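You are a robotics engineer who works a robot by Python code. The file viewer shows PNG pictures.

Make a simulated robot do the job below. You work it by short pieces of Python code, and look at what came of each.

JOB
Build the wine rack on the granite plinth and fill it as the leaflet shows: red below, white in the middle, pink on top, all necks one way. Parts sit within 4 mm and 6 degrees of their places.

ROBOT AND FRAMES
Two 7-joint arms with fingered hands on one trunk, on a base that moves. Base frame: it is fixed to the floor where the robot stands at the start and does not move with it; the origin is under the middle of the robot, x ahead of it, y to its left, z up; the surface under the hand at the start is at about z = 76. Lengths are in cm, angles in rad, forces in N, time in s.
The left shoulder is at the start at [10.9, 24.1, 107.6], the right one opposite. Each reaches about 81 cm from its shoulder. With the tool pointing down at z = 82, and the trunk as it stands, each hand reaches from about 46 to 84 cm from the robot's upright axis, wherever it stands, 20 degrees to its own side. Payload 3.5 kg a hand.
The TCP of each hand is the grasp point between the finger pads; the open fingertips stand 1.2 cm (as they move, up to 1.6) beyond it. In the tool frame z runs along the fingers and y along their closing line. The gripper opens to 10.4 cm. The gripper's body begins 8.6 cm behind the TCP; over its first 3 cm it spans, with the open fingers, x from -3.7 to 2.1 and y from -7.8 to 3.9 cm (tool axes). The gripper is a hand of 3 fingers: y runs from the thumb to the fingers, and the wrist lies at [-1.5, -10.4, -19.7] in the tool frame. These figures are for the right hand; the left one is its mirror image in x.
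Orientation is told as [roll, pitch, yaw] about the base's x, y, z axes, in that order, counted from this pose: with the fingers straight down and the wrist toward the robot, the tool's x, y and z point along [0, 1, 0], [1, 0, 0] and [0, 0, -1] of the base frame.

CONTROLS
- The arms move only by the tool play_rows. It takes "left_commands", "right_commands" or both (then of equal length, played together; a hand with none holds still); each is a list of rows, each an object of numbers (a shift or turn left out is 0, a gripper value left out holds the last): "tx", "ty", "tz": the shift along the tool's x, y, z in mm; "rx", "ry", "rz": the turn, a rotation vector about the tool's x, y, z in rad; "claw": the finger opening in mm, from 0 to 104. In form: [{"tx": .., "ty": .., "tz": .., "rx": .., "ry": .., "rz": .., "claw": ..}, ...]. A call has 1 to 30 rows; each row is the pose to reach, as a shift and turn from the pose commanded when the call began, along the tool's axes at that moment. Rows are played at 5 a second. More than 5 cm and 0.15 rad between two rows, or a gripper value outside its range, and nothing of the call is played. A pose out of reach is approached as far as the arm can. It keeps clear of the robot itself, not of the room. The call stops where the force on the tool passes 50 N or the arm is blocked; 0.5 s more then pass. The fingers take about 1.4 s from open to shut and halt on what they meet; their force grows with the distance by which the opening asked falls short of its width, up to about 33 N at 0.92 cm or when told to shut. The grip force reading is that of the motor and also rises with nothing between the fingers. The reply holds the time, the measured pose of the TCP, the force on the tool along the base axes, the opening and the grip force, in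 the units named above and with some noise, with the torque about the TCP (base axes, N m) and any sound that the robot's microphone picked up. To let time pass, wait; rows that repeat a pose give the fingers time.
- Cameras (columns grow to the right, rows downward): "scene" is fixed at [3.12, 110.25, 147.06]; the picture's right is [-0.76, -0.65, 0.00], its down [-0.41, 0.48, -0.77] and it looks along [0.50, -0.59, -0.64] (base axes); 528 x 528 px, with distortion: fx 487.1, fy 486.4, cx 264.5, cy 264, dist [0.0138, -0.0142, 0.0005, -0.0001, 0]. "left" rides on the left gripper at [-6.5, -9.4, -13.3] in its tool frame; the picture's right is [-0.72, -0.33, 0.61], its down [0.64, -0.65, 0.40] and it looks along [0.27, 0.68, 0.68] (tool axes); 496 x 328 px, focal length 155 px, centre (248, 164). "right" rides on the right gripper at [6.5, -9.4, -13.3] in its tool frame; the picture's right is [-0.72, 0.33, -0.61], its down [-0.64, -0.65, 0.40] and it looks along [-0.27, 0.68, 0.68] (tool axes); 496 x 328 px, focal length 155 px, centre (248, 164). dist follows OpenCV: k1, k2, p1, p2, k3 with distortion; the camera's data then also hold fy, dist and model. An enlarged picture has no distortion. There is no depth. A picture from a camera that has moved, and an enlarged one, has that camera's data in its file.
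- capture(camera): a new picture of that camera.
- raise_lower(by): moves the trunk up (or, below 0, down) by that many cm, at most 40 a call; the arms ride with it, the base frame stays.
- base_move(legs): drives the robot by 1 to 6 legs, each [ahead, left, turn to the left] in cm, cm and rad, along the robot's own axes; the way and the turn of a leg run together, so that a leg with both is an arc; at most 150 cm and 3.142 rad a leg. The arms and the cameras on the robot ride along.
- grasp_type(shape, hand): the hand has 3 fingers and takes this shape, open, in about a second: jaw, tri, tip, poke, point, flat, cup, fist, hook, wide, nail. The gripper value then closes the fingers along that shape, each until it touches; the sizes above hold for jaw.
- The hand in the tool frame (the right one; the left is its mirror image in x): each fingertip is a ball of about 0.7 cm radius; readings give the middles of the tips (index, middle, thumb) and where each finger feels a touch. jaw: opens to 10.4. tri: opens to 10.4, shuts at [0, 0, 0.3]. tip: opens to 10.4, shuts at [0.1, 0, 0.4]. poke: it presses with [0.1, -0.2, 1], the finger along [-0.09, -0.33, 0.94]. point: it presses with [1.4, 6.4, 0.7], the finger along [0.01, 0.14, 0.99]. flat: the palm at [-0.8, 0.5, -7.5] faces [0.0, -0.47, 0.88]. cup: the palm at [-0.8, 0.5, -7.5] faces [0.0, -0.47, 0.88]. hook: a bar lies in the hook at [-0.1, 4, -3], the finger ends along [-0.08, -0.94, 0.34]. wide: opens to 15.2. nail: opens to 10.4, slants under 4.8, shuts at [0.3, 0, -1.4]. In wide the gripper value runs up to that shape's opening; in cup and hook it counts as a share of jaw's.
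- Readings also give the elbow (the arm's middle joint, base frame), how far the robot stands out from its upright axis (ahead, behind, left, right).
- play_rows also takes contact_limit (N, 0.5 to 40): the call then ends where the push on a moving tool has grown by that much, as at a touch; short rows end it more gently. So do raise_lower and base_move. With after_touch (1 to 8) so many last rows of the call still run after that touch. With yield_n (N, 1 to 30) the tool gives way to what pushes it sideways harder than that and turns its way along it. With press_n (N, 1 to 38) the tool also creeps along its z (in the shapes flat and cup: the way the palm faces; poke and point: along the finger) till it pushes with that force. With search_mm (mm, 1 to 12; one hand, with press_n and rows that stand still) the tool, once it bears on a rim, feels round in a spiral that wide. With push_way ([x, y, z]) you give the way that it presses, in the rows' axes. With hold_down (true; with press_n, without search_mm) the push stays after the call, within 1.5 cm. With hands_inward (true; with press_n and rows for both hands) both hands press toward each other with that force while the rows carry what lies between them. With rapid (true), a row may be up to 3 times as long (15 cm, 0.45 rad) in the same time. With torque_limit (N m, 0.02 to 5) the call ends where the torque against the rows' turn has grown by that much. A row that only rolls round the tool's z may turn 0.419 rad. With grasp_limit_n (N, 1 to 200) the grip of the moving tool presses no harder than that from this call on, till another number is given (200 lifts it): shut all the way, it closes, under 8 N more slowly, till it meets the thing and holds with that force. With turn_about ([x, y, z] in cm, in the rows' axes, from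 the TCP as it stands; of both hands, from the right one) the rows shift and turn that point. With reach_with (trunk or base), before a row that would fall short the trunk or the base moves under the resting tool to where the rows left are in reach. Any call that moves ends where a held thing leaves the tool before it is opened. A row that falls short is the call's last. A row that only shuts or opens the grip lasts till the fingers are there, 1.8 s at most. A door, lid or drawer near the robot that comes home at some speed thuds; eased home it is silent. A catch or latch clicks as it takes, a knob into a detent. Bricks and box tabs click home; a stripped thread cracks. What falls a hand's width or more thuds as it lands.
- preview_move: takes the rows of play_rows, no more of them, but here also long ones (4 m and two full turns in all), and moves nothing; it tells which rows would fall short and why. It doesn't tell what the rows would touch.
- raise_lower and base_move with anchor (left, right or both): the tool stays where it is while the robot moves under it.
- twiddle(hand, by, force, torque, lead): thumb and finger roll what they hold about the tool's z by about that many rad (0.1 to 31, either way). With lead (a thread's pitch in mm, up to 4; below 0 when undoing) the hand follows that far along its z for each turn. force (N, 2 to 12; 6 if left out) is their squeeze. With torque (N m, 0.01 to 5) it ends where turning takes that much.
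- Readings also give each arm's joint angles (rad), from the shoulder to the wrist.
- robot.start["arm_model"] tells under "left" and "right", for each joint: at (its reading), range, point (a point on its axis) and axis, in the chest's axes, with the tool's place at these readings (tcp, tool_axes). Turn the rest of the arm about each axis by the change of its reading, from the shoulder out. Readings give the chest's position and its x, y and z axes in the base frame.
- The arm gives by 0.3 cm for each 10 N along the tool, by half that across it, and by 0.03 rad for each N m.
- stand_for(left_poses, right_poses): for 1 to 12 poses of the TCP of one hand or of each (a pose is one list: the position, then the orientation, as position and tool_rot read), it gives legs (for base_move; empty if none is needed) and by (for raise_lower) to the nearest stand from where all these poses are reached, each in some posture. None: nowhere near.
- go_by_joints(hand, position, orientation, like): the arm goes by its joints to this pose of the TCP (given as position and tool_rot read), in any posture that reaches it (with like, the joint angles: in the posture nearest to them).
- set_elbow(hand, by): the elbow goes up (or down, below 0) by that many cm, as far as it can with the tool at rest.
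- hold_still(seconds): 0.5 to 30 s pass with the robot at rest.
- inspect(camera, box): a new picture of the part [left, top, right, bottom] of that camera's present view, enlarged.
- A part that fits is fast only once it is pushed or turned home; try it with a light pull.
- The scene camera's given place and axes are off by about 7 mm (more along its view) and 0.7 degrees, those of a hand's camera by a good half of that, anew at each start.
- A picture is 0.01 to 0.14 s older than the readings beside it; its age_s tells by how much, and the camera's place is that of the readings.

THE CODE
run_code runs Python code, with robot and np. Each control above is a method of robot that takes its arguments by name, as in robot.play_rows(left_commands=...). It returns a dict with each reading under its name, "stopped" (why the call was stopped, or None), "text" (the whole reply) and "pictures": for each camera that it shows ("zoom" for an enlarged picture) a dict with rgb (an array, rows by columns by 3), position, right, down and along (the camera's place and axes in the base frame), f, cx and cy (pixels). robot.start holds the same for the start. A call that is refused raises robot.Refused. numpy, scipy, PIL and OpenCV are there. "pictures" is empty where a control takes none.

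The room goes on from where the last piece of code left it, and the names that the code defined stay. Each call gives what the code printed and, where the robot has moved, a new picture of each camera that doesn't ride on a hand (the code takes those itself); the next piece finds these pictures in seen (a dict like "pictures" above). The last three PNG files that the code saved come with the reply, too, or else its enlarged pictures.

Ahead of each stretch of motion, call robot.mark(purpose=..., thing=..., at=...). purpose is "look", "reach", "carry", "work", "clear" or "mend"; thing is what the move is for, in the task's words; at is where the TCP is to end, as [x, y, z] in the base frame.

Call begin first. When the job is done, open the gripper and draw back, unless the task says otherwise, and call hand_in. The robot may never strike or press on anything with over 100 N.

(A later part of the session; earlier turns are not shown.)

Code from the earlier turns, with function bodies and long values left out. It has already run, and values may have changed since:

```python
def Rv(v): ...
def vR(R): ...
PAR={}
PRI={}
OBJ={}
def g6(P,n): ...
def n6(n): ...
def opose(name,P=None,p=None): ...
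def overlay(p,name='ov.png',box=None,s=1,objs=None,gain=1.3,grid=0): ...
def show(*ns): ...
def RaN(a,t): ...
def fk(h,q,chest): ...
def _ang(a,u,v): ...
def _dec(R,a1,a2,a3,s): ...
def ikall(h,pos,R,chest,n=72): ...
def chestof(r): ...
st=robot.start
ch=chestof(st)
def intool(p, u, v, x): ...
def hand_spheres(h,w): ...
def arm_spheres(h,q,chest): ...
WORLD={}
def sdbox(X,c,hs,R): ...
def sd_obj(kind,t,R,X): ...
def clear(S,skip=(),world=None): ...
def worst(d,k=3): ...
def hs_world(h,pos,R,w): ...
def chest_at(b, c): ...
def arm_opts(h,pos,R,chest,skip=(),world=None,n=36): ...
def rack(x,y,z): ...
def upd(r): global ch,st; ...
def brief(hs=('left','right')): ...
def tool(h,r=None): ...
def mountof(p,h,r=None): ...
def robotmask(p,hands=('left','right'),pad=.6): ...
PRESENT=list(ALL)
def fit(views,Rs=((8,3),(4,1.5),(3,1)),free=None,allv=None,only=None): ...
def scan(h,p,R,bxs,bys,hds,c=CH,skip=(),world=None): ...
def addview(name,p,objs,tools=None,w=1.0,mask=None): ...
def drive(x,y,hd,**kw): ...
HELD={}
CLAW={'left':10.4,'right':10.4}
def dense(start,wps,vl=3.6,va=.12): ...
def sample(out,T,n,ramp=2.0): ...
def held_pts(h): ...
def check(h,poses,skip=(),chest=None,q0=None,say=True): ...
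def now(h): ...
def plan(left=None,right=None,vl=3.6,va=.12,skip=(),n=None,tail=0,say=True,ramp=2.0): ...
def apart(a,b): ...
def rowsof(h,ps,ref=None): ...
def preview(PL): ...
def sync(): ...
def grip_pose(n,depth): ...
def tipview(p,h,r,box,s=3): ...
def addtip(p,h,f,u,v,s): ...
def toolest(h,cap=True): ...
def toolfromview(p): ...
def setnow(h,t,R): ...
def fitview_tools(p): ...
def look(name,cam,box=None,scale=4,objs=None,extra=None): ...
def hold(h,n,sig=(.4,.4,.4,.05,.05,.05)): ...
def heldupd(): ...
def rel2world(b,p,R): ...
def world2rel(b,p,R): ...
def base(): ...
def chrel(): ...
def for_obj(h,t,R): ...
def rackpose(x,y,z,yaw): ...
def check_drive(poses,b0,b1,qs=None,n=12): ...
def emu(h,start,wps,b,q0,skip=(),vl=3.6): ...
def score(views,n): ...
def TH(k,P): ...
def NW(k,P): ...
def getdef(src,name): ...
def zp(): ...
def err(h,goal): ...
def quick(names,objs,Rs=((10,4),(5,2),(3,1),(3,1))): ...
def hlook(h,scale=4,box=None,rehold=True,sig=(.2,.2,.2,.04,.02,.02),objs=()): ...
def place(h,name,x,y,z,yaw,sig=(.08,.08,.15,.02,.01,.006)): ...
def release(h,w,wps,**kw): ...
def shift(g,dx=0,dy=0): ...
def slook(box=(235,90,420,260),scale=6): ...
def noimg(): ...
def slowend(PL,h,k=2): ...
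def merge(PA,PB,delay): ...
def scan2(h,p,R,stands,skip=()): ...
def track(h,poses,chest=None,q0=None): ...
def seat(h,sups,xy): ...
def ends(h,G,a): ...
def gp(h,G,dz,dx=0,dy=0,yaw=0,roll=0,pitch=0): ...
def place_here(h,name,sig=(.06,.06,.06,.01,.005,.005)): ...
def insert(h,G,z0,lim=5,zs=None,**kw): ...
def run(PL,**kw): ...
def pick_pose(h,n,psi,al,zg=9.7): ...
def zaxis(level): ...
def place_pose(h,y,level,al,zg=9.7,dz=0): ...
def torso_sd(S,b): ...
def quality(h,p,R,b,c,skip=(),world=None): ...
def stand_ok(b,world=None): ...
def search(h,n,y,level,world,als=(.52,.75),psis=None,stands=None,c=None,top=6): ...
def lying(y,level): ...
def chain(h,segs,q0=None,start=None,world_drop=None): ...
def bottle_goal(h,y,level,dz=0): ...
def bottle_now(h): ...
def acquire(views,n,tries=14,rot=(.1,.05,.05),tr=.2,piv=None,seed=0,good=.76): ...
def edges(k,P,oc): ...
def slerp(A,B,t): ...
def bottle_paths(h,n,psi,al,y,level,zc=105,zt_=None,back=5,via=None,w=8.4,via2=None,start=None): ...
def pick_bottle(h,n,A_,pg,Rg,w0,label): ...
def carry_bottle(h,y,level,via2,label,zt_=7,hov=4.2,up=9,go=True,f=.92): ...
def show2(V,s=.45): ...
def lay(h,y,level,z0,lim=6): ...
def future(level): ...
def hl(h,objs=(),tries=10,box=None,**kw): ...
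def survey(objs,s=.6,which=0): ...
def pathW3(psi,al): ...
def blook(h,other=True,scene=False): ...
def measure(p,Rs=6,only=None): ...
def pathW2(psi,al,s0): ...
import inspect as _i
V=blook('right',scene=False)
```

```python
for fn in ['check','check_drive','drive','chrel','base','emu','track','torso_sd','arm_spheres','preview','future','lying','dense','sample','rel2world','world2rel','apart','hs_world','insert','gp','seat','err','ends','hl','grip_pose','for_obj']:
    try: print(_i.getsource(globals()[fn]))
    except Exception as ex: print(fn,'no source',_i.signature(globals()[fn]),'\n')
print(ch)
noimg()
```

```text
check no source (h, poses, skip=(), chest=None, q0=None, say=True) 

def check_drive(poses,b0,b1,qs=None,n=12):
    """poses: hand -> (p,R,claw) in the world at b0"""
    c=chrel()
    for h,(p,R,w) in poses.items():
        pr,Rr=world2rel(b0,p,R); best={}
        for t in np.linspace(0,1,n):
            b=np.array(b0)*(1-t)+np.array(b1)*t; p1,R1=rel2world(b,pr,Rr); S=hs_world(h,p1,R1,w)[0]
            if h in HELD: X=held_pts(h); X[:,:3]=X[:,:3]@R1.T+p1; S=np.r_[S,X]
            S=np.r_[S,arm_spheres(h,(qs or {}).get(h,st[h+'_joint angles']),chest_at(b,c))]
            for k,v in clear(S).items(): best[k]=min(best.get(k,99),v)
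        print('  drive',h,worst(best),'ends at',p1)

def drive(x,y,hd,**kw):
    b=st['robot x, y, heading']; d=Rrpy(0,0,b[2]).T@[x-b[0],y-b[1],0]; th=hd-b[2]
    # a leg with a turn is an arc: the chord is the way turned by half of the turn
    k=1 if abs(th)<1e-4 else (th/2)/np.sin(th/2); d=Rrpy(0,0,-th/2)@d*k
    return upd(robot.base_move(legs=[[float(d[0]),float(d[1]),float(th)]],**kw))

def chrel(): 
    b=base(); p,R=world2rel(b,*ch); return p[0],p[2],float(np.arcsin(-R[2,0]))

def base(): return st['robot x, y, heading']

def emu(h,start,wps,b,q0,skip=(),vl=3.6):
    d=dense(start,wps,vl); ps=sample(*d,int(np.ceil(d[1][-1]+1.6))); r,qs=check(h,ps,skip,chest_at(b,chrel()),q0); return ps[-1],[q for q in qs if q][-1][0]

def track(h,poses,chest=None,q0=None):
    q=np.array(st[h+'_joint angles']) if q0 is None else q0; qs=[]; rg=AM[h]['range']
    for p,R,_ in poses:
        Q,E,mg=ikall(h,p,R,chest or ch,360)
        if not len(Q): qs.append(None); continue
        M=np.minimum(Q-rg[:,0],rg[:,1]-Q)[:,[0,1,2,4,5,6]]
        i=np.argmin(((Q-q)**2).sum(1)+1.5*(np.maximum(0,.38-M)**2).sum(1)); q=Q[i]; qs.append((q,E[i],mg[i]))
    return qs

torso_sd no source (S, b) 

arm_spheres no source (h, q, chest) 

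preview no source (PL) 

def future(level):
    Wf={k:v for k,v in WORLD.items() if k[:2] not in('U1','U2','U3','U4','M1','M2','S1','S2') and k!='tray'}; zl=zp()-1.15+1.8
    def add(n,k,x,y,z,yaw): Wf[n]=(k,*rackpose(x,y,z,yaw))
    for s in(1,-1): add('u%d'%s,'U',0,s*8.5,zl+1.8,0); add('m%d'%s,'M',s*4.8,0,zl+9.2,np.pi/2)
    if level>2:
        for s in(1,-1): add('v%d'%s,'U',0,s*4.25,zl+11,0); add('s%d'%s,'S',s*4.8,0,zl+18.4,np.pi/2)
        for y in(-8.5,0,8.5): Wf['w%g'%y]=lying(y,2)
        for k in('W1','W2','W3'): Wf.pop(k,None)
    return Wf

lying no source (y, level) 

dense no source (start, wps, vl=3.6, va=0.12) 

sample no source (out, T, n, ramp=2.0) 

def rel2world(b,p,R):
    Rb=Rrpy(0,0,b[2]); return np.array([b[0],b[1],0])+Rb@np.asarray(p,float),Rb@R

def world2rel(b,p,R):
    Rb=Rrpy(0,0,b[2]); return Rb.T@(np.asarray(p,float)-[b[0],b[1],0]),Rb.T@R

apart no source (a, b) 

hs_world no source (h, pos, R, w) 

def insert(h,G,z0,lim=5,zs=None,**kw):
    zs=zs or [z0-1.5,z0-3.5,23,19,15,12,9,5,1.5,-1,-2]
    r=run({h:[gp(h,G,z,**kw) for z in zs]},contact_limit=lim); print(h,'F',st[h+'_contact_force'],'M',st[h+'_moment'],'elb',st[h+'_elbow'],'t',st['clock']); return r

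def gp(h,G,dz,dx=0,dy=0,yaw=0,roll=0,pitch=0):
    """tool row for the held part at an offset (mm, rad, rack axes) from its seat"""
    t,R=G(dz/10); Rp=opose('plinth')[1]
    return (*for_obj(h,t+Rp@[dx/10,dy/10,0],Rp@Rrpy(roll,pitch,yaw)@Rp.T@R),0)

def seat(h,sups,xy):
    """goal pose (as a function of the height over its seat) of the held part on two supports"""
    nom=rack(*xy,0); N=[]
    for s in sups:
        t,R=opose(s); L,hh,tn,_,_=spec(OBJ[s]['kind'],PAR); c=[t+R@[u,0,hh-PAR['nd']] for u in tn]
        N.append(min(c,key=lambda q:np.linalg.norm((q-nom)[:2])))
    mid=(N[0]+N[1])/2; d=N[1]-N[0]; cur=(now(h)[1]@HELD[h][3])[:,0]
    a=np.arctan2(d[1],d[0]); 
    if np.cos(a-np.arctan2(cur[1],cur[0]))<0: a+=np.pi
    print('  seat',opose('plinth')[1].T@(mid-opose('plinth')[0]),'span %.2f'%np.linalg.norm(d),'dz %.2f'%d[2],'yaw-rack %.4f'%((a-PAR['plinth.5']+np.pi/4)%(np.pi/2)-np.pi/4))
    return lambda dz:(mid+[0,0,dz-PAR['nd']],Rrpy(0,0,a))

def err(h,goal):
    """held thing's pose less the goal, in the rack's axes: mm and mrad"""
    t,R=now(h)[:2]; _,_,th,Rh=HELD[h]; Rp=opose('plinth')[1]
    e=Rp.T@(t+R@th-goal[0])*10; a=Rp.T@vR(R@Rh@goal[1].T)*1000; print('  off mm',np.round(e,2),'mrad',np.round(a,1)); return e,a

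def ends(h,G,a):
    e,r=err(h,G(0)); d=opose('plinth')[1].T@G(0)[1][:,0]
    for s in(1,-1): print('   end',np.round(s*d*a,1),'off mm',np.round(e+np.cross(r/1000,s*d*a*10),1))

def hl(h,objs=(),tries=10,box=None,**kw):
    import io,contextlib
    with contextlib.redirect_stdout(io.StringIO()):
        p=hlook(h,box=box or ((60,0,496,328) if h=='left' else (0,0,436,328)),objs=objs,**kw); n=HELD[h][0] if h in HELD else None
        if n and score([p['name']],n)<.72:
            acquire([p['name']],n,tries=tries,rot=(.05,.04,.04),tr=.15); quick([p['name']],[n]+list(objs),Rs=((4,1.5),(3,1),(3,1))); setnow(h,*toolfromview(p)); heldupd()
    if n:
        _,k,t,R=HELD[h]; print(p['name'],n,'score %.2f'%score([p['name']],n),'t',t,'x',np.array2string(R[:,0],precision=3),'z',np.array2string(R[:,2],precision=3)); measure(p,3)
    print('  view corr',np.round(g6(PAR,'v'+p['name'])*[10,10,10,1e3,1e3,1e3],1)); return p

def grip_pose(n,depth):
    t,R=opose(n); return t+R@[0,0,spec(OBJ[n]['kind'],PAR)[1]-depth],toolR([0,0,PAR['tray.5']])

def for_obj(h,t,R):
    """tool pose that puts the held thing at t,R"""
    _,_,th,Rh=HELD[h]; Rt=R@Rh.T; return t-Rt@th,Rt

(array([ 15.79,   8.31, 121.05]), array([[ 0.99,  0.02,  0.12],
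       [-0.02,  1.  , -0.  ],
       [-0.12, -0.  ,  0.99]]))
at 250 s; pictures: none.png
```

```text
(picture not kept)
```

```python
import io,contextlib
h='right'
def evalpath(h,segs,b,s,q,verbose=False):
    """segs: (wps,skip,held); returns summary"""
    c=chest_at(b,chrel()); Wk=dict(WORLD); Hk=dict(HELD); out=[]
    try:
        for wps,skip,held in segs:
            if held: 
                k,t,R=WORLD.pop(held); HELD[h]=(held,k,s[1].T@(t-s[0]),s[1].T@R)
            else: HELD.pop(h,None)
            d=dense(s,wps,3.6,.125); ps=sample(*d,int(np.ceil(d[1][-1]+1.6)))
            r,qs=check(h,ps,skip,c,q,say=verbose); good=[x for x in qs if x]
            if len(good)<len(qs): out.append(dict(unreach=len(qs)-len(good))); break
            dq=np.abs(np.diff(np.array([q]+[x[0] for x in good]),axis=0)).max()
            S=[]
            for (p_,R_,_),x in zip(ps,qs):
                S.append(np.r_[hs_world(h,p_,R_,6)[0],arm_spheres(h,x[0],c)[5:]])
                if held: X=held_pts(h); X[:,:3]=X[:,:3]@R_.T+p_; S.append(X)
            S=np.concatenate(S)
            o=dict(n=len(ps),dq=round(dq,2),torso=round(float(torso_sd(S,b).min()),1),mg=round(min(x[2] for x in good),2),q6=round(min(abs(x[0][5]) for x in good),2),elb=round(min(x[1][2] for x in good)))
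            for k in ('fingers','hand','arm','held'):
                if k in r and r[k]:
                    nm=min(r[k],key=lambda z:r[k][z][0]); o[k]='%s %.1f'%(nm,r[k][nm][0])
            out.append(o); q=good[-1][0]; s=ps[-1]
    finally:
        WORLD.clear();WORLD.update(Wk);HELD.clear();HELD.update(Hk)
    return out,s,q
W0=dict(WORLD); H0=dict(HELD)
WORLD['B6']=lying(0,2); HELD.pop(h)
t0,R0_=now(h)[:2]
def pW2(psi,al,s0,zc=101):
    pg,Rg=pick_pose(h,'W2',np.radians(psi),al); hh=Rg[:,2]*[1,1,0]; hh/=np.linalg.norm(hh); t0,R0_=s0[:2]; top=pg-hh*8; top[2]=zc
    A_=[(top,slerp(R0_,Rg,.9),8.2,8),(pg-hh*3+[0,0,4],Rg,8.2,3),(pg,Rg,8.2)]
    pp,Rp=place_pose(h,-8.5,2,al+.04); B_=[(pg+[1,-1,19],Rg,0,6),(np.array([52,12,110]),slerp(Rg,Rp,.5),0,10),(pp+[0,0,11],slerp(Rg,Rp,.92),0,5),(pp+[0,0,3.5],Rp,0)]
    return A_,B_,pg,Rg
b0=base(); q0=np.array(st['right_joint angles'])
up=(t0+[-2,0,14],R0_,6.8)
qs=track(h,[(t0+[0,0,z],R0_,0) for z in (3,6,9)]+[up]); qU=qs[-1][0]
for b in [(4,16,0),(0,20,0),(2,24,0),(0,28,0),(4,14,.2),(0,18,.2)]:
    s=(*rel2world(b,*world2rel(b0,up[0],up[1])),6.8)
    for psi in (85,95,105,115):
        A_,B_,pg,Rg=pW2(psi,.5,s)
        o,_,_=evalpath(h,[(A_,['W2'],None),(B_,[],'W2')],b,s,qU)
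        print(b,psi); [print('     ',x) for x in o]
WORLD.clear();WORLD.update(W0);HELD.clear();HELD.update(H0)
```

```text
(4, 16, 0) 85
      {'unreach': 4}
(4, 16, 0) 95
      {'n': 22, 'dq': np.float64(0.13), 'torso': 2.7, 'mg': np.float64(0.06), 'q6': np.float64(0.57), 'elb': 92, 'fingers': 'B5 4.0', 'hand': 'W2 3.3', 'arm': 'table 11.7'}
      {'n': 24, 'dq': np.float64(0.19), 'torso': 2.8, 'mg': np.float64(0.1), 'q6': np.float64(0.62), 'elb': 93, 'fingers': 'B6 2.1', 'hand': 'B5 6.6', 'arm': 'table 12.1', 'held': 'table 0.7'}
(4, 16, 0) 105
      {'n': 22, 'dq': np.float64(0.13), 'torso': 6.6, 'mg': np.float64(0.19), 'q6': np.float64(0.47), 'elb': 95, 'fingers': 'B5 2.8', 'hand': 'W2 3.3', 'arm': 'table 11.9'}
      {'n': 23, 'dq': np.float64(0.2), 'torso': 6.8, 'mg': np.float64(0.18), 'q6': np.float64(0.51), 'elb': 95, 'fingers': 'B6 2.1', 'hand': 'B5 5.2', 'arm': 'table 12.4', 'held': 'table 0.7'}
(4, 16, 0) 115
      {'n': 21, 'dq': np.float64(0.12), 'torso': 10.5, 'mg': np.float64(0.35), 'q6': np.float64(0.36), 'elb': 97, 'fingers': 'B5 2.1', 'hand': 'B5 2.8', 'arm': 'B6 9.0'}
      {'n': 23, 'dq': np.float64(0.19), 'torso': 10.6, 'mg': np.float64(0.29), 'q6': np.float64(0.4), 'elb': 97, 'fingers': 'B6 2.1', 'hand': 'B5 3.9', 'arm': 'B6 9.2', 'held': 'table 0.7'}
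(0, 20, 0) 85
      {'n': 23, 'dq': np.float64(0.13), 'torso': 3.8, 'mg': np.float64(0.02), 'q6': np.float64(0.6), 'elb': 93, 'fingers': 'B1 4.8', 'hand': 'W2 3.3', 'arm': 'table 12.7'}
      {'n': 25, 'dq': np.float64(0.21), 'torso': 4.0, 'mg': np.float64(0.08), 'q6': np.float64(0.64), 'elb': 93, 'fingers': 'B6 2.1', 'hand': 'B5 8.1', 'arm': 'table 13.7', 'held': 'table 0.7'}
(0, 20, 0) 95
      {'n': 22, 'dq': np.float64(0.13), 'torso': 7.5, 'mg': np.float64(0.15), 'q6': np.float64(0.49), 'elb': 94, 'fingers': 'B5 4.0', 'hand': 'W2 3.3', 'arm': 'table 12.5'}
      {'n': 24, 'dq': np.float64(0.21), 'torso': 7.6, 'mg': np.float64(0.16), 'q6': np.float64(0.54), 'elb': 94, 'fingers': 'B6 2.1', 'hand': 'B5 6.6', 'arm': 'table 13.4', 'held': 'table 0.7'}
(0, 20, 0) 105
      {'n': 22, 'dq': np.float64(0.13), 'torso': 11.4, 'mg': np.float64(0.3), 'q6': np.float64(0.38), 'elb': 97, 'fingers': 'B5 2.8', 'hand': 'W2 3.3', 'arm': 'B6 12.6'}
      {'n': 23, 'dq': np.float64(0.21), 'torso': 11.6, 'mg': np.float64(0.27), 'q6': np.float64(0.41), 'elb': 97, 'fingers': 'B6 2.1', 'hand': 'B5 5.2', 'arm': 'B6 12.6', 'held': 'table 0.7'}
(0, 20, 0) 115
      {'n': 21, 'dq': np.float64(0.09), 'torso': 15.0, 'mg': np.float64(0.46), 'q6': np.float64(0.25), 'elb': 101, 'fingers': 'B5 2.1', 'hand': 'B5 2.8', 'arm': 'B6 9.0'}
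      {'n': 23, 'dq': np.float64(0.2), 'torso': 15.0, 'mg': np.float64(0.39), 'q6': np.float64(0.29), 'elb': 101, 'fingers': 'B6 2.1', 'hand': 'B5 3.9', 'arm': 'B6 9.2', 'held': 'table 0.7'}
(2, 24, 0) 85
      {'unreach': 4}
(2, 24, 0) 95
      {'n': 22, 'dq': np.float64(0.15), 'torso': 7.2, 'mg': np.float64(0.07), 'q6': np.float64(0.43), 'elb': 96, 'fingers': 'B5 4.0', 'hand': 'W2 3.3', 'arm': 'table 12.9'}
      {'n': 24, 'dq': np.float64(0.23), 'torso': 7.3, 'mg': np.float64(0.05), 'q6': np.float64(0.47), 'elb': 96, 'fingers': 'B6 2.1', 'hand': 'B5 6.6', 'arm': 'table 14.0', 'held': 'table 0.7'}
(2, 24, 0) 105
      {'n': 22, 'dq': np.float64(0.15), 'torso': 10.8, 'mg': np.float64(0.22), 'q6': np.float64(0.32), 'elb': 98, 'fingers': 'B5 2.8', 'hand': 'W2 3.3', 'arm': 'B6 12.6'}
      {'n': 23, 'dq': np.float64(0.23), 'torso': 10.9, 'mg': np.float64(0.16), 'q6': np.float64(0.35), 'elb': 99, 'fingers': 'B6 2.1', 'hand': 'B5 5.2', 'arm': 'B6 12.6', 'held': 'table 0.7'}
(2, 24, 0) 115
      {'n': 21, 'dq': np.float64(0.09), 'torso': 13.0, 'mg': np.float64(0.38), 'q6': np.float64(0.15), 'elb': 103, 'fingers': 'B5 2.1', 'hand': 'B5 2.8', 'arm': 'B6 9.0'}
      {'n': 23, 'dq': np.float64(0.21), 'torso': 13.0, 'mg': np.float64(0.28), 'q6': np.float64(0.2), 'elb': 103, 'fingers': 'B6 2.1', 'hand': 'B5 3.9', 'arm': 'B6 9.2', 'held': 'table 0.7'}
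(0, 28, 0) 85
      {'n': 23, 'dq': np.float64(0.15), 'torso': 7.2, 'mg': np.float64(-0.0), 'q6': np.float64(0.46), 'elb': 96, 'fingers': 'B1 4.8', 'hand': 'W2 3.3', 'arm': 'table 13.0'}
      {'unreach': 1}
(0, 28, 0) 95
      {'n': 22, 'dq': np.float64(0.18), 'torso': 10.8, 'mg': np.float64(0.14), 'q6': np.float64(0.33), 'elb': 98, 'fingers': 'B5 4.0', 'hand': 'W2 3.3', 'arm': 'table 12.9'}
      {'n': 24, 'dq': np.float64(0.25), 'torso': 10.9, 'mg': np.float64(0.09), 'q6': np.float64(0.37), 'elb': 99, 'fingers': 'B6 2.1', 'hand': 'B5 6.6', 'arm': 'table 14.3', 'held': 'table 0.7'}
(0, 28, 0) 105
      {'n': 22, 'dq': np.float64(0.16), 'torso': 13.1, 'mg': np.float64(0.3), 'q6': np.float64(0.2), 'elb': 101, 'fingers': 'B5 2.8', 'hand': 'W2 3.3', 'arm': 'B6 12.6'}
      {'n': 23, 'dq': np.float64(0.23), 'torso': 13.2, 'mg': np.float64(0.22), 'q6': np.float64(0.25), 'elb': 102, 'fingers': 'B6 2.1', 'hand': 'B5 5.2', 'arm': 'B6 12.6', 'held': 'table 0.7'}
(0, 28, 0) 115
      {'n': 21, 'dq': np.float64(0.1), 'torso': 15.3, 'mg': np.float64(0.46), 'q6': np.float64(0.21), 'elb': 104, 'fingers': 'B5 2.1', 'hand': 'B5 2.8', 'arm': 'B6 9.0'}
      {'n': 23, 'dq': np.float64(0.2), 'torso': 15.4, 'mg': np.float64(0.35), 'q6': np.float64(0.04), 'elb': 105, 'fingers': 'B6 2.1', 'hand': 'B5 3.9', 'arm': 'B6 9.2', 'held': 'table 0.7'}
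(4, 14, 0.2) 85
      {'unreach': 7}
(4, 14, 0.2) 95
      {'unreach': 4}
(4, 14, 0.2) 105
      {'n': 22, 'dq': np.float64(0.13), 'torso': 5.5, 'mg': np.float64(0.05), 'q6': np.float64(0.5), 'elb': 94, 'fingers': 'B5 2.8', 'hand': 'W2 3.3', 'arm': 'table 11.2'}
      {'n': 23, 'dq': np.float64(0.2), 'torso': 5.6, 'mg': np.float64(0.04), 'q6': np.float64(0.55), 'elb': 94, 'fingers': 'B6 2.1', 'hand': 'B5 5.2', 'arm': 'table 11.4', 'held': 'table 0.7'}
(4, 14, 0.2) 115
      {'n': 22, 'dq': np.float64(0.14), 'torso': 9.1, 'mg': np.float64(0.19), 'q6': np.float64(0.38), 'elb': 97, 'fingers': 'B5 2.2', 'hand': 'B5 2.8', 'arm': 'B6 9.0'}
      {'n': 23, 'dq': np.float64(0.2), 'torso': 9.2, 'mg': np.float64(0.14), 'q6': np.float64(0.42), 'elb': 97, 'fingers': 'B6 2.1', 'hand': 'B5 3.9', 'arm': 'B6 9.2', 'held': 'table 0.7'}
(0, 18, 0.2) 85
      {'unreach': 6}
(0, 18, 0.2) 95
      {'n': 23, 'dq': np.float64(0.14), 'torso': 6.4, 'mg': np.float64(0.01), 'q6': np.float64(0.52), 'elb': 94, 'fingers': 'B5 4.0', 'hand': 'W2 3.3', 'arm': 'table 12.3'}
      {'n': 24, 'dq': np.float64(0.21), 'torso': 6.5, 'mg': np.float64(0.01), 'q6': np.float64(0.57), 'elb': 94, 'fingers': 'B6 2.1', 'hand': 'B5 6.6', 'arm': 'table 13.1', 'held': 'table 0.7'}
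(0, 18, 0.2) 105
      {'n': 22, 'dq': np.float64(0.15), 'torso': 10.0, 'mg': np.float64(0.14), 'q6': np.float64(0.39), 'elb': 97, 'fingers': 'B5 2.8', 'hand': 'W2 3.3', 'arm': 'B6 12.6'}
      {'n': 23, 'dq': np.float64(0.23), 'torso': 10.1, 'mg': np.float64(0.1), 'q6': np.float64(0.43), 'elb': 97, 'fingers': 'B6 2.1', 'hand': 'B5 5.2', 'arm': 'B6 12.6', 'held': 'table 0.7'}
(0, 18, 0.2) 115
      {'n': 22, 'dq': np.float64(0.14), 'torso': 13.5, 'mg': np.float64(0.3), 'q6': np.float64(0.27), 'elb': 100, 'fingers': 'B5 2.2', 'hand': 'B5 2.8', 'arm': 'B6 9.0'}
      {'n': 23, 'dq': np.float64(0.21), 'torso': 13.6, 'mg': np.float64(0.22), 'q6': np.float64(0.31), 'elb': 100, 'fingers': 'B6 2.1', 'hand': 'B5 3.9', 'arm': 'B6 9.2', 'held': 'table 0.7'}
at 250 s; pictures: none, as the robot has not moved
```

```python
h='right'; g=bottle_goal(h,0,2,0.); print(g[0],now(h)[0],vR(now(h)[1].T@g[1]))
bW=(1,19,-.06)
WORLD['B6']=lying(0,2); Hk=HELD.pop(h)
pg,Rg=pick_pose(h,'W2',np.radians(106),.5); Rg_rel=world2rel(bW,pg,Rg)[1]; Rg_now=rel2world(base(),[0,0,0],Rg_rel)[1]
upw=[(g[0]+[0,0,7],g[1],6.8,5),(g[0]+[-4,-3,15],slerp(g[1],Rg_now,.3),7.4)]
d=dense((g[0],g[1],6.8),upw,3.6,.125); ps=sample(*d,int(np.ceil(d[1][-1]+1.6)))
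r,qs=check(h,[(g[0],g[1],6.8)]+ps,['B6'])
check_drive({'right':ps[-1],'left':(*now('left')[:2],2.7)},base(),bW,qs={'right':qs[-1][0]})
s=(*rel2world(bW,*world2rel(base(),*ps[-1][:2])),7.4)
A_,B_,pg,Rg=pW2(106,.5,s)
o,_,_=evalpath(h,[(A_,['W2'],None),(B_,[],'W2')],bW,s,qs[-1][0]); [print(x) for x in o]
WORLD.pop('B6'); HELD[h]=Hk
PL={h:[(g[0],g[1],0),(g[0],g[1],6.8)]+ps}; print(len(PL[h])); preview(PL)
```

```text
[63.6  10.56 93.44] [63.84 10.44 93.64] [ 0.01 -0.    0.03]
right 9 rows | fingers B5 -0.2@0 MF 0.4@0 UL 3.5@0 | hand B6 2.0@0 B5 4.5@0 MF 6.5@0 | arm B6 12.2@0 MF 14.4@0 UR 14.9@0
   unreachable [] min margin 0.55 end q [ 1.59  0.63 -1.31  1.97  1.32 -0.88  0.05] elbow [ 42.9  -31.8  118.71]
  drive right B6:10.5 B5:12.0 MF:14.1 ends at [ 49.31  16.06 108.44]
  drive left P2:9.9 B5:17.3 MF:18.9 ends at [ 52.37  40.83 110.98]
{'n': 17, 'dq': np.float64(0.12), 'torso': 10.8, 'mg': np.float64(0.33), 'q6': np.float64(0.38), 'elb': 97, 'fingers': 'B5 2.6', 'hand': 'W2 3.3', 'arm': 'B6 12.2'}
{'n': 23, 'dq': np.float64(0.2), 'torso': 10.9, 'mg': np.float64(0.31), 'q6': np.float64(0.43), 'elb': 97, 'fingers': 'B6 2.1', 'hand': 'B5 5.0', 'arm': 'B6 12.3', 'held': 'table 0.7'}
10
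   preview: ['every row is in reach']
at 250 s; pictures: scene
```

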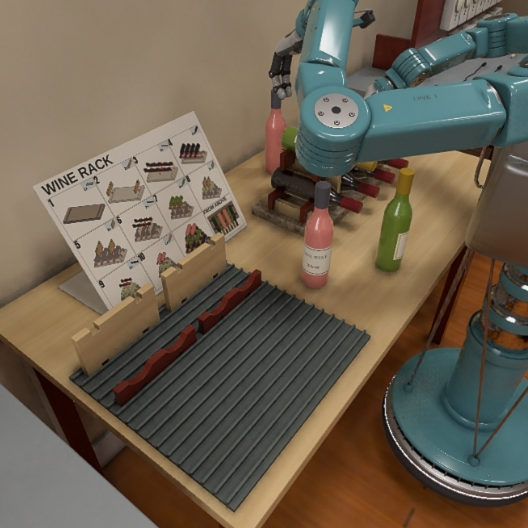

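```python
h='right'
g=bottle_goal(h,0,2,0.12)
upw=[(g[0]+[0,-.15,7],g[1],6.6,5),(g[0]+[-4,-3,15],slerp(g[1],Rg_now,.3),7.4)]
d=dense((g[0],g[1],6.6),upw,3.6,.125); ps=sample(*d,int(np.ceil(d[1][-1]+1.6)))
robot.mark(purpose='carry',thing='white wine bottle',at=g[0].tolist())
run({h:[(g[0],g[1],0)]}); brief([h])
setnow(h,*toolest(h)); bottle_now(h)
place_here(h,'B6',sig=(.3,.2,.2,.02,.02,.02))
robot.mark(purpose='clear',thing='white wine bottle',at=ps[-1][0].tolist())
run({h:[(g[0],g[1],6.6)]+ps}); brief([h])
robot.mark(purpose='reach',thing='white wine bottle',at=pg.tolist())
drive(*bW); brief()
```

```text
t 250.8 stopped None base [11.22, 8.62, -0.021] chest [15.8, 8.3, 121.06] pitch 0.124
right [63.67, 10.54, 93.56] [-0.712, 0.0, 1.64] F [0.7, 0.4, -4.6] M [0.02, 0.06, 0.04] w 4.16 32.9 q [ 1.4   0.46 -1.59  1.83  0.72 -0.69 -0.25] elb [44.36, -27.49, 112.48]
  bottle base [ 7.29  0.02 17.89] axis z 94.0 dir [-1.   -0.01 -0.  ] at rails [array([ 0.01, 17.88]), array([-0.04, 17.85])]
  placed B6 [ 7.29  0.02 17.89]
t 253.0 stopped None base [11.22, 8.63, -0.021] chest [15.88, 8.54, 121.13] pitch 0.124
right [59.43, 7.62, 108.53] [-0.205, -0.264, 1.278] F [1.4, 0.0, -0.7] M [0.01, -0.03, -0.05] w 7.45 0.0 q [ 1.6   0.63 -1.32  1.98  1.32 -0.88  0.07] elb [43.11, -31.63, 118.79]
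t 254.6 stopped None base [0.71, 19.05, -0.057] chest [5.52, 18.39, 121.11] pitch 0.123
left [51.99, 41.19, 111.01] [0.003, 0.004, -0.208] F [-0.4, -0.1, 0.3] M [-0.04, 0.02, 0.01] w 2.62 0.0 q [ 1.48  1.   -0.95  2.06  1.19 -1.57  0.77] elb [28.19, 65.69, 118.65]
right [48.98, 16.29, 108.55] [-0.207, -0.265, 1.245] F [0.1, 0.8, 0.0] M [-0.03, -0.03, 0.0] w 7.45 0.0 q [ 1.6   0.63 -1.32  1.98  1.32 -0.88  0.06] elb [31.26, -22.73, 119.13]
at 255 s; pictures: scene
```

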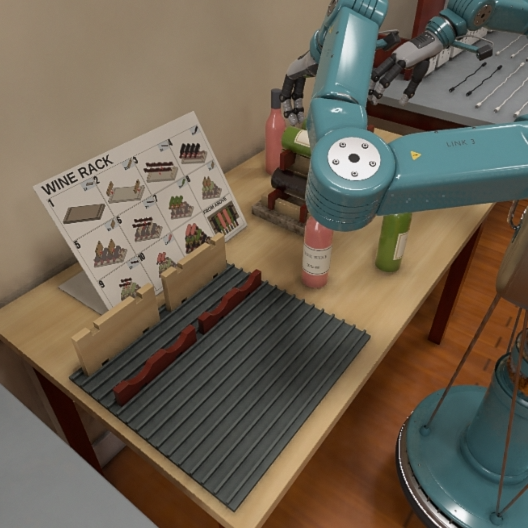

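```python
print(PRESENT)
p=hl('right',objs=['B5','B6','W2'],box=(0,0,496,328))
for n in ['B5','B6','W2']:
    t,R=opose(n); tp,Rp=opose('plinth'); print(n,t,Rp.T@(t-tp),Rp.T@R[:,2],'%.2f'%score([p['name']],n))
overlay(p,'o1.png',s=.7)
```

```text
['tray', 'plinth', 'FR', 'FL', 'LF', 'LB', 'MF', 'MB', 'S1', 'S2', 'UL', 'U2', 'UR', 'U4', 'B1', 'B4', 'B3', 'B2', 'B5', 'W2', 'B6', 'P1', 'P2']
  view corr [ 0.1  1.3  0.6 -0.2 -0.3  0.3]
B5 [72.97 19.45 94.17] [ 7.28  8.41 18.06] [-1.    0.   -0.01] 0.82
B6 [73.37 11.1  93.99] [ 7.14  0.05 17.88] [-1. -0.  0.] 0.72
W2 [37.56 26.43 76.1 ] [-27.6   17.65   0.  ] [0. 0. 1.] 0.58
at 255 s; pictures: o1.png
```

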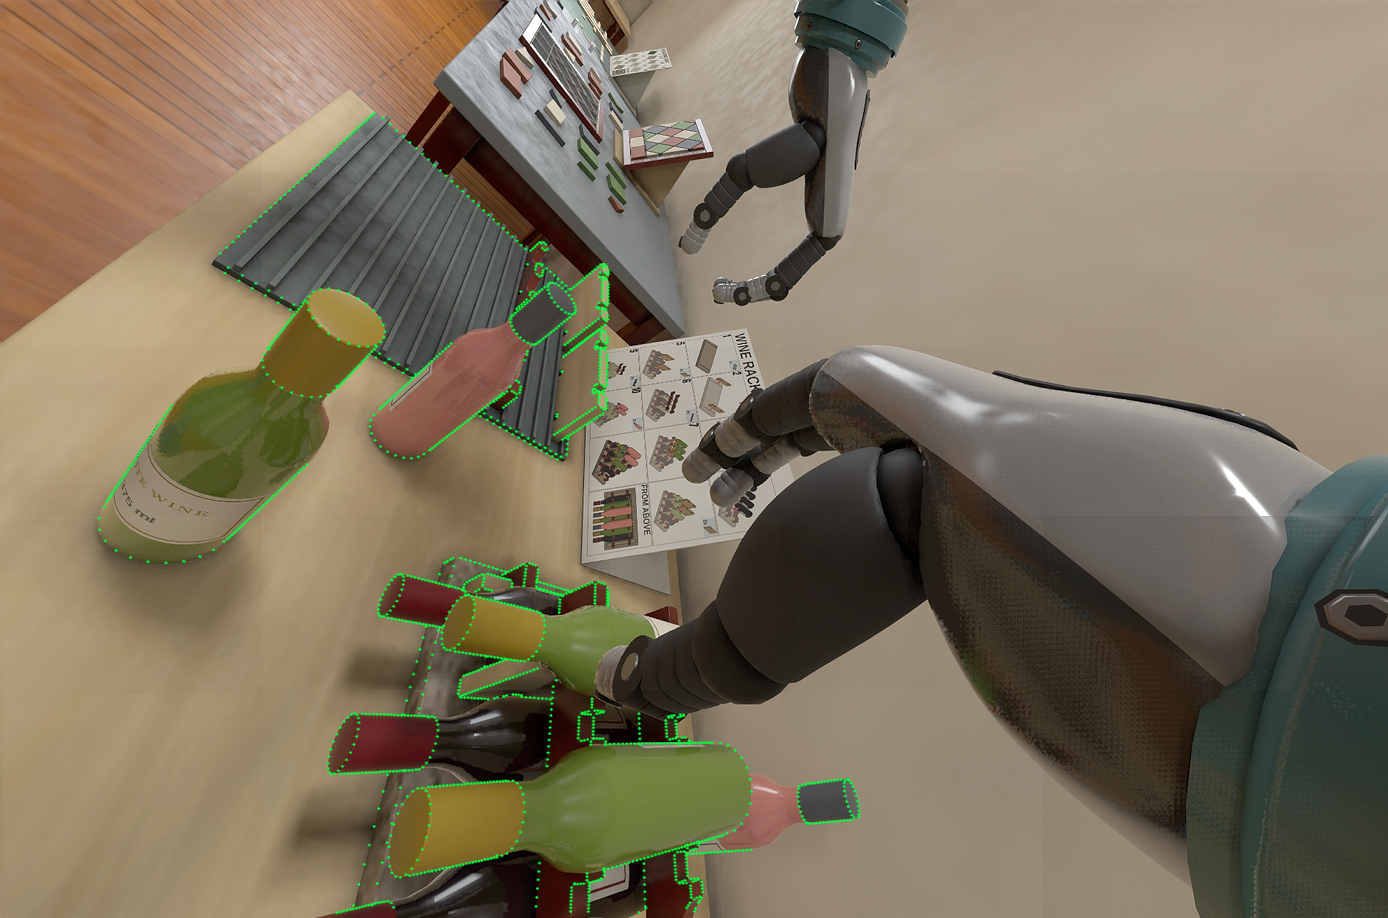

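```python
h='right'; s=(*now(h)[:2],CLAW[h])
A_,B_,pg,Rg=pW2(106,.5,s)
o,_,_=evalpath(h,[(A_,['W2'],None),(B_,[],'W2')],base(),s,np.array(st['right_joint angles']),verbose=True); [print(x) for x in o]
PL=plan(right=A_,vl=3.6,va=.125,ramp=2.5,skip=['W2']); preview(PL)
# clearance of the open fingers to the bottle on the way in
r,_=check(h,PL[h]); print(pg, max(apart((*now('left')[:2],2.7),x) for x in PL[h]),min(apart((*now('left')[:2],2.7),x) for x in PL[h]))
```

```text
right 17 rows | fingers B5 2.6@12 B1 3.6@15 B6 6.5@12 | hand W2 3.3@16 B5 4.6@13 B6 6.0@13 | arm B6 12.2@15 table 12.9@16 W2 13.3@16
   unreachable [] min margin 0.33 end q [ 0.61  0.5  -1.23  1.86  0.64 -0.37  1.24] elbow [ 19.26 -18.27  96.8 ]
right 23 rows | fingers B6 2.0@22 MF 3.8@22 B1 4.6@0 | hand B5 5.0@1 B1 6.9@0 B2 7.8@0 | held table 0.7@0 MF 2.0@22 MB 2.4@22 | arm B6 12.3@0 table 14.0@0 B3 14.5@0
   unreachable [] min margin 0.31 end q [ 1.27  0.53 -0.99  1.24  1.54 -1.06 -1.39] elbow [ 30.77 -20.02 111.04]
{'n': 17, 'dq': np.float64(0.12), 'torso': 11.1, 'mg': np.float64(0.33), 'q6': np.float64(0.37), 'elb': 97, 'fingers': 'B5 2.6', 'hand': 'W2 3.3', 'arm': 'B6 12.2'}
{'n': 23, 'dq': np.float64(0.2), 'torso': 11.2, 'mg': np.float64(0.31), 'q6': np.float64(0.42), 'elb': 97, 'fingers': 'B6 2.0', 'hand': 'B5 5.0', 'arm': 'B6 12.3', 'held': 'table 0.7'}
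right 17 rows | fingers B5 2.5@12 B1 3.6@15 B6 6.4@12 | hand W2 3.3@16 B5 4.5@13 B6 6.2@13 | arm B6 12.2@14 table 12.9@16 W2 13.3@16
   unreachable [] min margin 0.33 end q [ 0.59  0.48 -1.2   1.85  0.65 -0.39  1.2 ] elbow [ 18.91 -18.14  96.34]
   hands apart 17.7
   preview: ['every row is in reach']
right 17 rows | fingers W2 1.1@16 B5 2.5@12 B1 3.6@15 | hand W2 3.3@16 B5 4.5@13 B6 6.2@13 | arm B6 12.2@14 table 12.9@16 W2 13.3@16
   unreachable [] min margin 0.33 end q [ 0.59  0.48 -1.2   1.85  0.65 -0.39  1.2 ] elbow [ 18.91 -18.14  96.34]
[37.56 26.43 85.8 ] 26.93720200278361 17.74750674748624
at 255 s; pictures: scene
```

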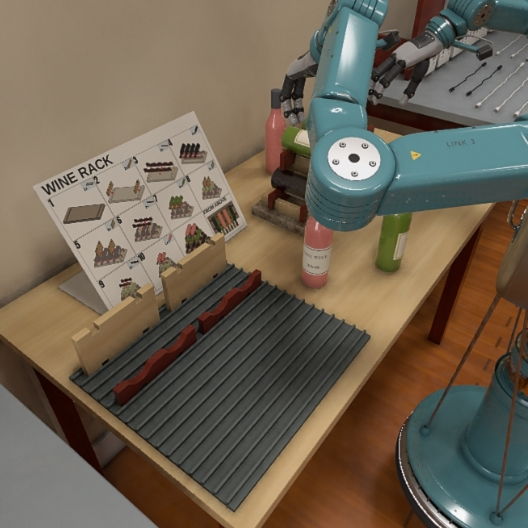

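```python
PL[h]+=[PL[h][-1],(pg,Rg,0.)]
robot.mark(purpose='reach',thing='white wine bottle',at=pg.tolist())
run(PL,grasp_limit_n=200); brief([h]); print(st[h+'_fingertips'],st.get(h+'_touch'))
setnow(h,*toolest(h)); hold(h,'W2'); heldupd()
V=blook('right',other=False); show2(V)
PLc=carry_bottle('right',-8.5,2,[(52,12,110,.5)],'white wine bottle',hov=3.8,zt_=19,up=11,go=False)
```

```text
t 260.7 stopped None base [0.67, 19.09, -0.057] chest [5.54, 18.4, 121.08] pitch 0.124
right [37.5, 26.47, 85.7] [1.07, -0.001, 0.276] F [-0.7, 1.4, 0.2] M [-0.04, 0.03, 0.01] w 4.46 33.3 q [ 0.6   0.49 -1.22  1.85  0.63 -0.38  1.23] elb [18.99, -18.13, 96.27]
[[0.63, 3.18, 0.43], [-1.16, 3.4, 0.42], [0.09, -3.3, 0.36]] [[0.61, 2.93, 0.25], [-1.11, 2.92, 0.37], [-0.06, -2.8, 0.29]]
right W2h68 base [-8.36 -0.    4.58] axis [ 0.88  0.   -0.48]
['Rv91'] W2h69 score [0.58] base [-8.39  0.46  4.53] axis [ 0.88 -0.02 -0.48]
  bottle base [-27.22  17.71   0.09] axis z 76.19 dir [-0.01 -0.01  1.  ] at rails [array([   31.23, -2302.26]), array([   27.18, -1611.94])]
right 26 rows | fingers B6 2.5@24 MF 4.2@24 B1 4.6@0 | hand B5 5.2@1 B1 6.8@0 B2 7.7@0 | held table 0.5@0 MF 2.3@24 B5 2.6@9 | arm B6 12.2@0 table 13.7@0 B3 14.5@0
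   unreachable [] min margin 0.28 end q [ 1.25  0.56 -0.99  1.31  1.51 -1.02 -1.35] elbow [ 30.3  -21.1  110.79]
   hands apart 9.9
   preview: ['every row is in reach']
at 261 s; pictures: scene, o1.png
```

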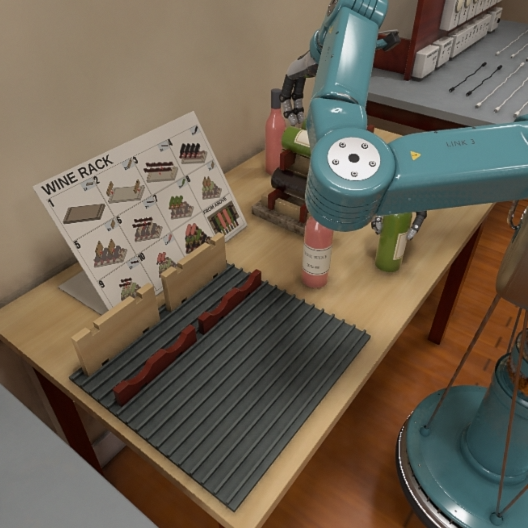

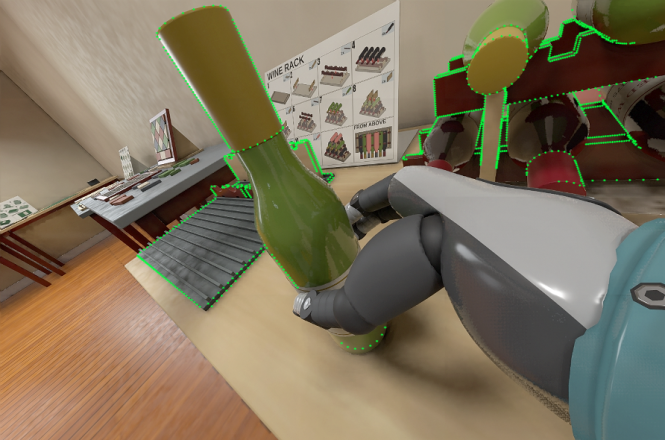

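```python
PLc=carry_bottle('right',-8.5,2,[(51,11,111.5,.5)],'white wine bottle',hov=3.8,zt_=22,up=11,go=False)
r,_=check(h,PLc[h],say=False); 
X0=held_pts(h); SL=np.r_[hs_world('left',*now('left')[:2],2.7)[0],arm_spheres('left',st['left_joint angles'],ch)]
dm=min((np.linalg.norm((X0[:,:3]@R_.T+p_)[:,None]-SL[None,:,:3],axis=2)-X0[:,3:4]-SL[None,:,3]).min() for p_,R_,_ in PLc[h]); print('bottle to left arm',dm, r['held']['B5'],r['held']['B6'])
assert dm>4 and r['held']['B5'][0]>3.5 and r['held']['B6'][0]>2.2
robot.mark(purpose='carry',thing='white wine bottle',at=PLc[h][-1][0].tolist())
nm,k,th,Rh=HELD[h]
run(PLc); brief([h])
D=Rv([0,.04,0])
for x,val in zip(n6(nm),[*(D@th+[0,0,.3]),0,.04,0]): PAR[x]=float(val)
V=blook('right'); show2(V)
```

```text
right 27 rows | fingers B6 2.5@25 MF 4.2@25 B1 4.6@0 | hand B5 5.2@1 B1 6.8@0 B2 7.7@0 | held table 0.5@0 MF 2.3@25 MB 3.1@25 | arm B6 12.2@0 table 13.7@0 B3 14.5@0
   unreachable [] min margin 0.25 end q [ 1.23  0.55 -0.95  1.31  1.48 -1.04 -1.36] elbow [ 30.26 -20.85 110.33]
   hands apart 9.0
   preview: ['every row is in reach']
bottle to left arm 8.984808680979619 (4.945993564549104, 10) (3.4627427938385833, 25)
t 267.1 stopped None base [0.67, 19.09, -0.057] chest [5.43, 18.49, 121.0] pitch 0.124
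right [64.56, 1.56, 97.76] [-0.585, -0.003, 1.618] F [-0.9, -0.7, -7.3] M [0.03, 0.08, -0.03] w 4.14 32.9 q [ 1.26  0.56 -1.    1.3   1.53 -1.01 -1.37] elb [30.14, -21.31, 110.96]
['Rv92', 'Lv93'] W2h70 score [0.31, 0.23] base [-6.32  1.75  5.85] axis [ 0.75 -0.13 -0.65]
  bottle base [ 6.23 -7.27 20.38] axis z 96.49 dir [-0.99 -0.11  0.12] at rails [array([-7.43, 20.56]), array([-8.51, 21.75])]
at 267 s; pictures: scene, o1.png
```

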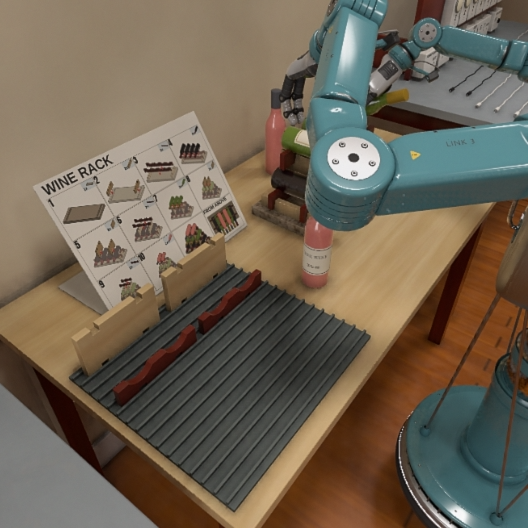

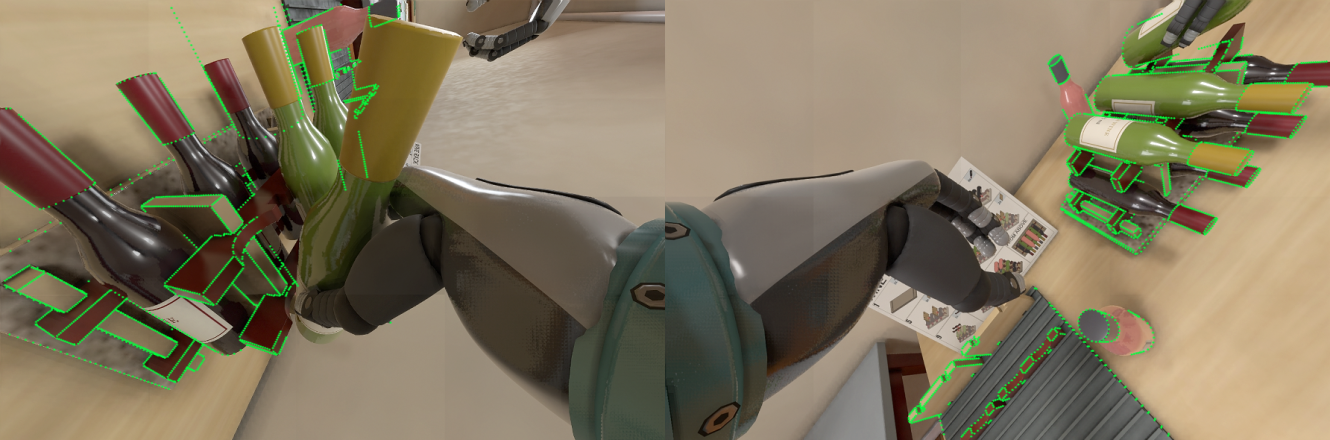

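```python
print(st['right_fingertips'],st.get('right_touch'))
n=HELD[h][0]
with contextlib.redirect_stdout(io.StringIO()):
    vs=slook((330,40,440,150),5)
vs['tools'][h]=now(h)[:2]
names=[V[0]['name'],V[1]['name'],vs['name']]
print(OBJ[n].keys(), g6(PAR,n))
res=[]
for a in np.arange(0.1,.62,.04):
    D=Rv([0,a,0]); 
    for x,val in zip(n6(n),[*(D@np.array([-8.39,0.1,4.53])+[0,0,.3]),0,a-.04,0]): PAR[x]=float(val)
    with contextlib.redirect_stdout(io.StringIO()):
        acquire(names,n,tries=3,rot=(.02,.02,.02),tr=.15,good=.74)
    t,R=opose(n); res.append((score(names,n),g6(PAR,n))); print(round(a,2),[round(score([x],n),2) for x in names],t,R[:,2])
b=max(res,key=lambda z:z[0])
for x,val in zip(n6(n),b[1]): PAR[x]=float(val)
quick(names,[n],Rs=((4,1.5),(3,1))); heldupd(); bottle_now(h)
show2(V+[vs])
```

```text
[[0.68, 2.85, 0.37], [-1.16, 3.4, 0.42], [-0.03, -3.14, 0.28]] [[0.51, 2.49, 0.32], [-1.13, 2.9, 0.39], [-0.09, -2.68, 0.21]]
dict_keys(['kind', 'parent', 'zbase', 'Rb']) [-6.32  1.75  5.85 -0.08  0.16 -0.12]
0.1 [np.float64(0.24), np.float64(0.25), np.float64(0.09)] [-6.5   1.22  6.48] [ 0.75 -0.1  -0.65]
0.14 [np.float64(0.23), np.float64(0.21), np.float64(0.06)] [-6.7   0.89  6.69] [ 0.74 -0.08 -0.66]
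0.18 [np.float64(0.27), np.float64(0.18), np.float64(0.09)] [-6.57  0.42  7.12] [ 0.73 -0.01 -0.69]
0.22 [np.float64(0.24), np.float64(0.16), np.float64(0.05)] [-6.17  0.75  7.02] [ 0.73 -0.03 -0.69]
0.26 [np.float64(0.24), np.float64(0.21), np.float64(0.05)] [-6.35  0.01  7.82] [ 0.69  0.03 -0.72]
0.3 [np.float64(0.19), np.float64(0.31), np.float64(0.11)] [-6.32  0.55  7.37] [ 0.66 -0.04 -0.75]
0.34 [np.float64(0.2), np.float64(0.3), np.float64(0.12)] [-6.2   0.37  7.61] [ 0.65 -0.02 -0.76]
0.38 [np.float64(0.22), np.float64(0.22), np.float64(0.12)] [-6.    0.55  7.56] [ 0.64 -0.02 -0.76]
0.42 [np.float64(0.19), np.float64(0.28), np.float64(0.04)] [-6.27  0.32  7.58] [ 0.69 -0.01 -0.73]
0.46 [np.float64(0.15), np.float64(0.48), np.float64(0.05)] [-6.16  0.05  8.  ] [ 0.59  0.   -0.81]
0.5 [np.float64(0.12), np.float64(0.32), np.float64(0.1)] [-6.27  0.01  7.88] [ 0.63  0.04 -0.77]
0.54 [np.float64(0.18), np.float64(0.71), np.float64(0.06)] [-6.11  0.02  8.04] [ 0.55 -0.   -0.84]
0.58 [np.float64(0.24), np.float64(0.77), np.float64(0.21)] [-6.07 -0.01  8.08] [ 0.54  0.   -0.84]
fit W2h70 0.32
right W2h70 base [-6.07 -0.01  8.08] axis [ 0.54  0.   -0.84]
  bottle base [ 7.24 -9.04 18.38] axis z 94.48 dir [-0.91  0.02  0.41] at rails [array([-9.  , 19.46]), array([-8.83, 23.74])]
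at 267 s; pictures: o1.png
```

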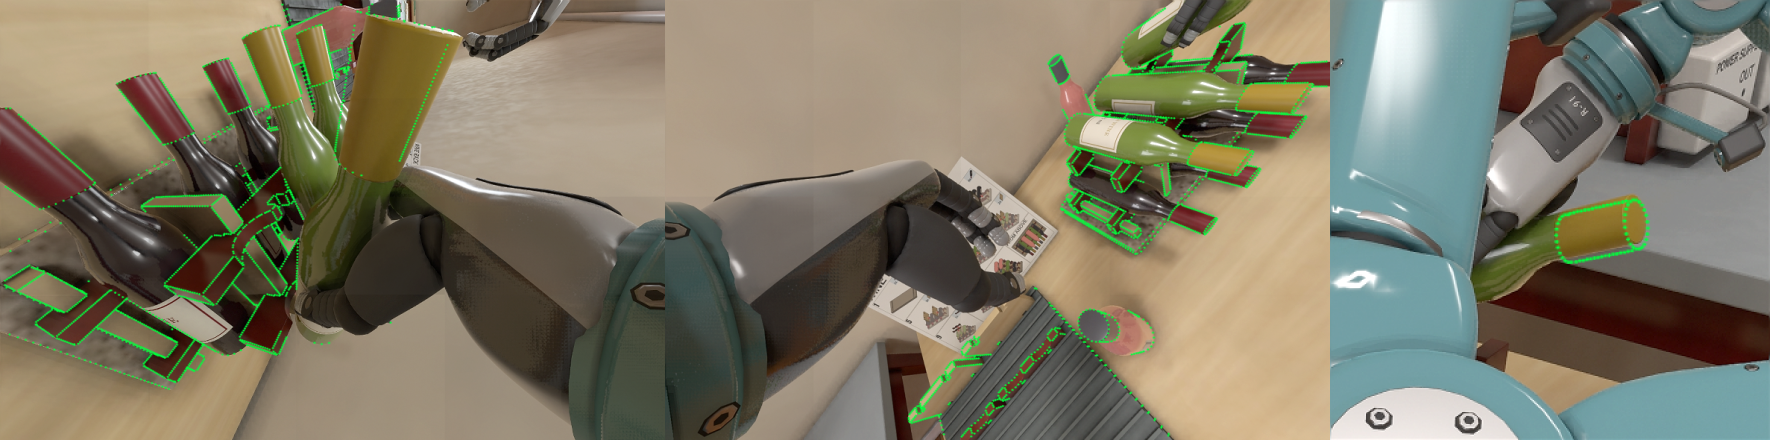

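```python
res=[]
v0=g6(PAR,n); print(v0)
for a in np.arange(0.56,.74,.03):
    D=Rv([0,a,0]); 
    for x,val in zip(n6(n),[*(D@np.array([-8.39,0.0,4.53])+[0,0,.3]),0,a-.04,0]): PAR[x]=float(val)
    # move the prior with the guess
    for x in n6(n): PRI[x]=(PAR[x],PRI[x][1])
    with contextlib.redirect_stdout(io.StringIO()):
        acquire(names,n,tries=4,rot=(.02,.02,.02),tr=.15,good=.74)
    t,R=opose(n); res.append((score(names,n),g6(PAR,n))); print(round(a,2),[round(score([x],n),2) for x in names],t,R[:,2])
b=max(res,key=lambda z:z[0])
for x,val in zip(n6(n),b[1]): PAR[x]=float(val); PRI[x]=(float(val),PRI[x][1])
quick(names,[n],Rs=((4,1.5),(3,1))); heldupd(); bottle_now(h)
show2(V+[vs])
```

```text
[-6.07 -0.01  8.08 -0.01  0.47  0.01]
0.56 [np.float64(0.18), np.float64(0.24), np.float64(0.3)] [-4.37 -0.19  8.95] [ 0.45  0.02 -0.89]
0.59 [np.float64(0.65), np.float64(0.64), np.float64(0.68)] [-5.97 -0.05  8.14] [ 0.52  0.01 -0.85]
0.62 [np.float64(0.15), np.float64(0.35), np.float64(0.51)] [-4.8   0.15  8.76] [ 0.47  0.   -0.88]
0.65 [np.float64(0.17), np.float64(0.32), np.float64(0.52)] [-4.73 -0.12  8.83] [ 0.46  0.01 -0.89]
0.68 [np.float64(0.13), np.float64(0.36), np.float64(0.03)] [-4.54  0.24  8.94] [ 0.52 -0.05 -0.86]
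0.71 [np.float64(0.09), np.float64(0.34), np.float64(0.11)] [-4.29 -0.18  9.02] [ 0.38 -0.02 -0.93]
fit W2h70 0.69
right W2h70 base [-5.99 -0.05  8.13] axis [ 0.52  0.01 -0.85]
  bottle base [ 7.19 -9.08 18.29] axis z 94.4 dir [-0.91  0.02  0.42] at rails [array([-9.03, 19.41]), array([-8.82, 23.88])]
at 267 s; pictures: o1.png
```

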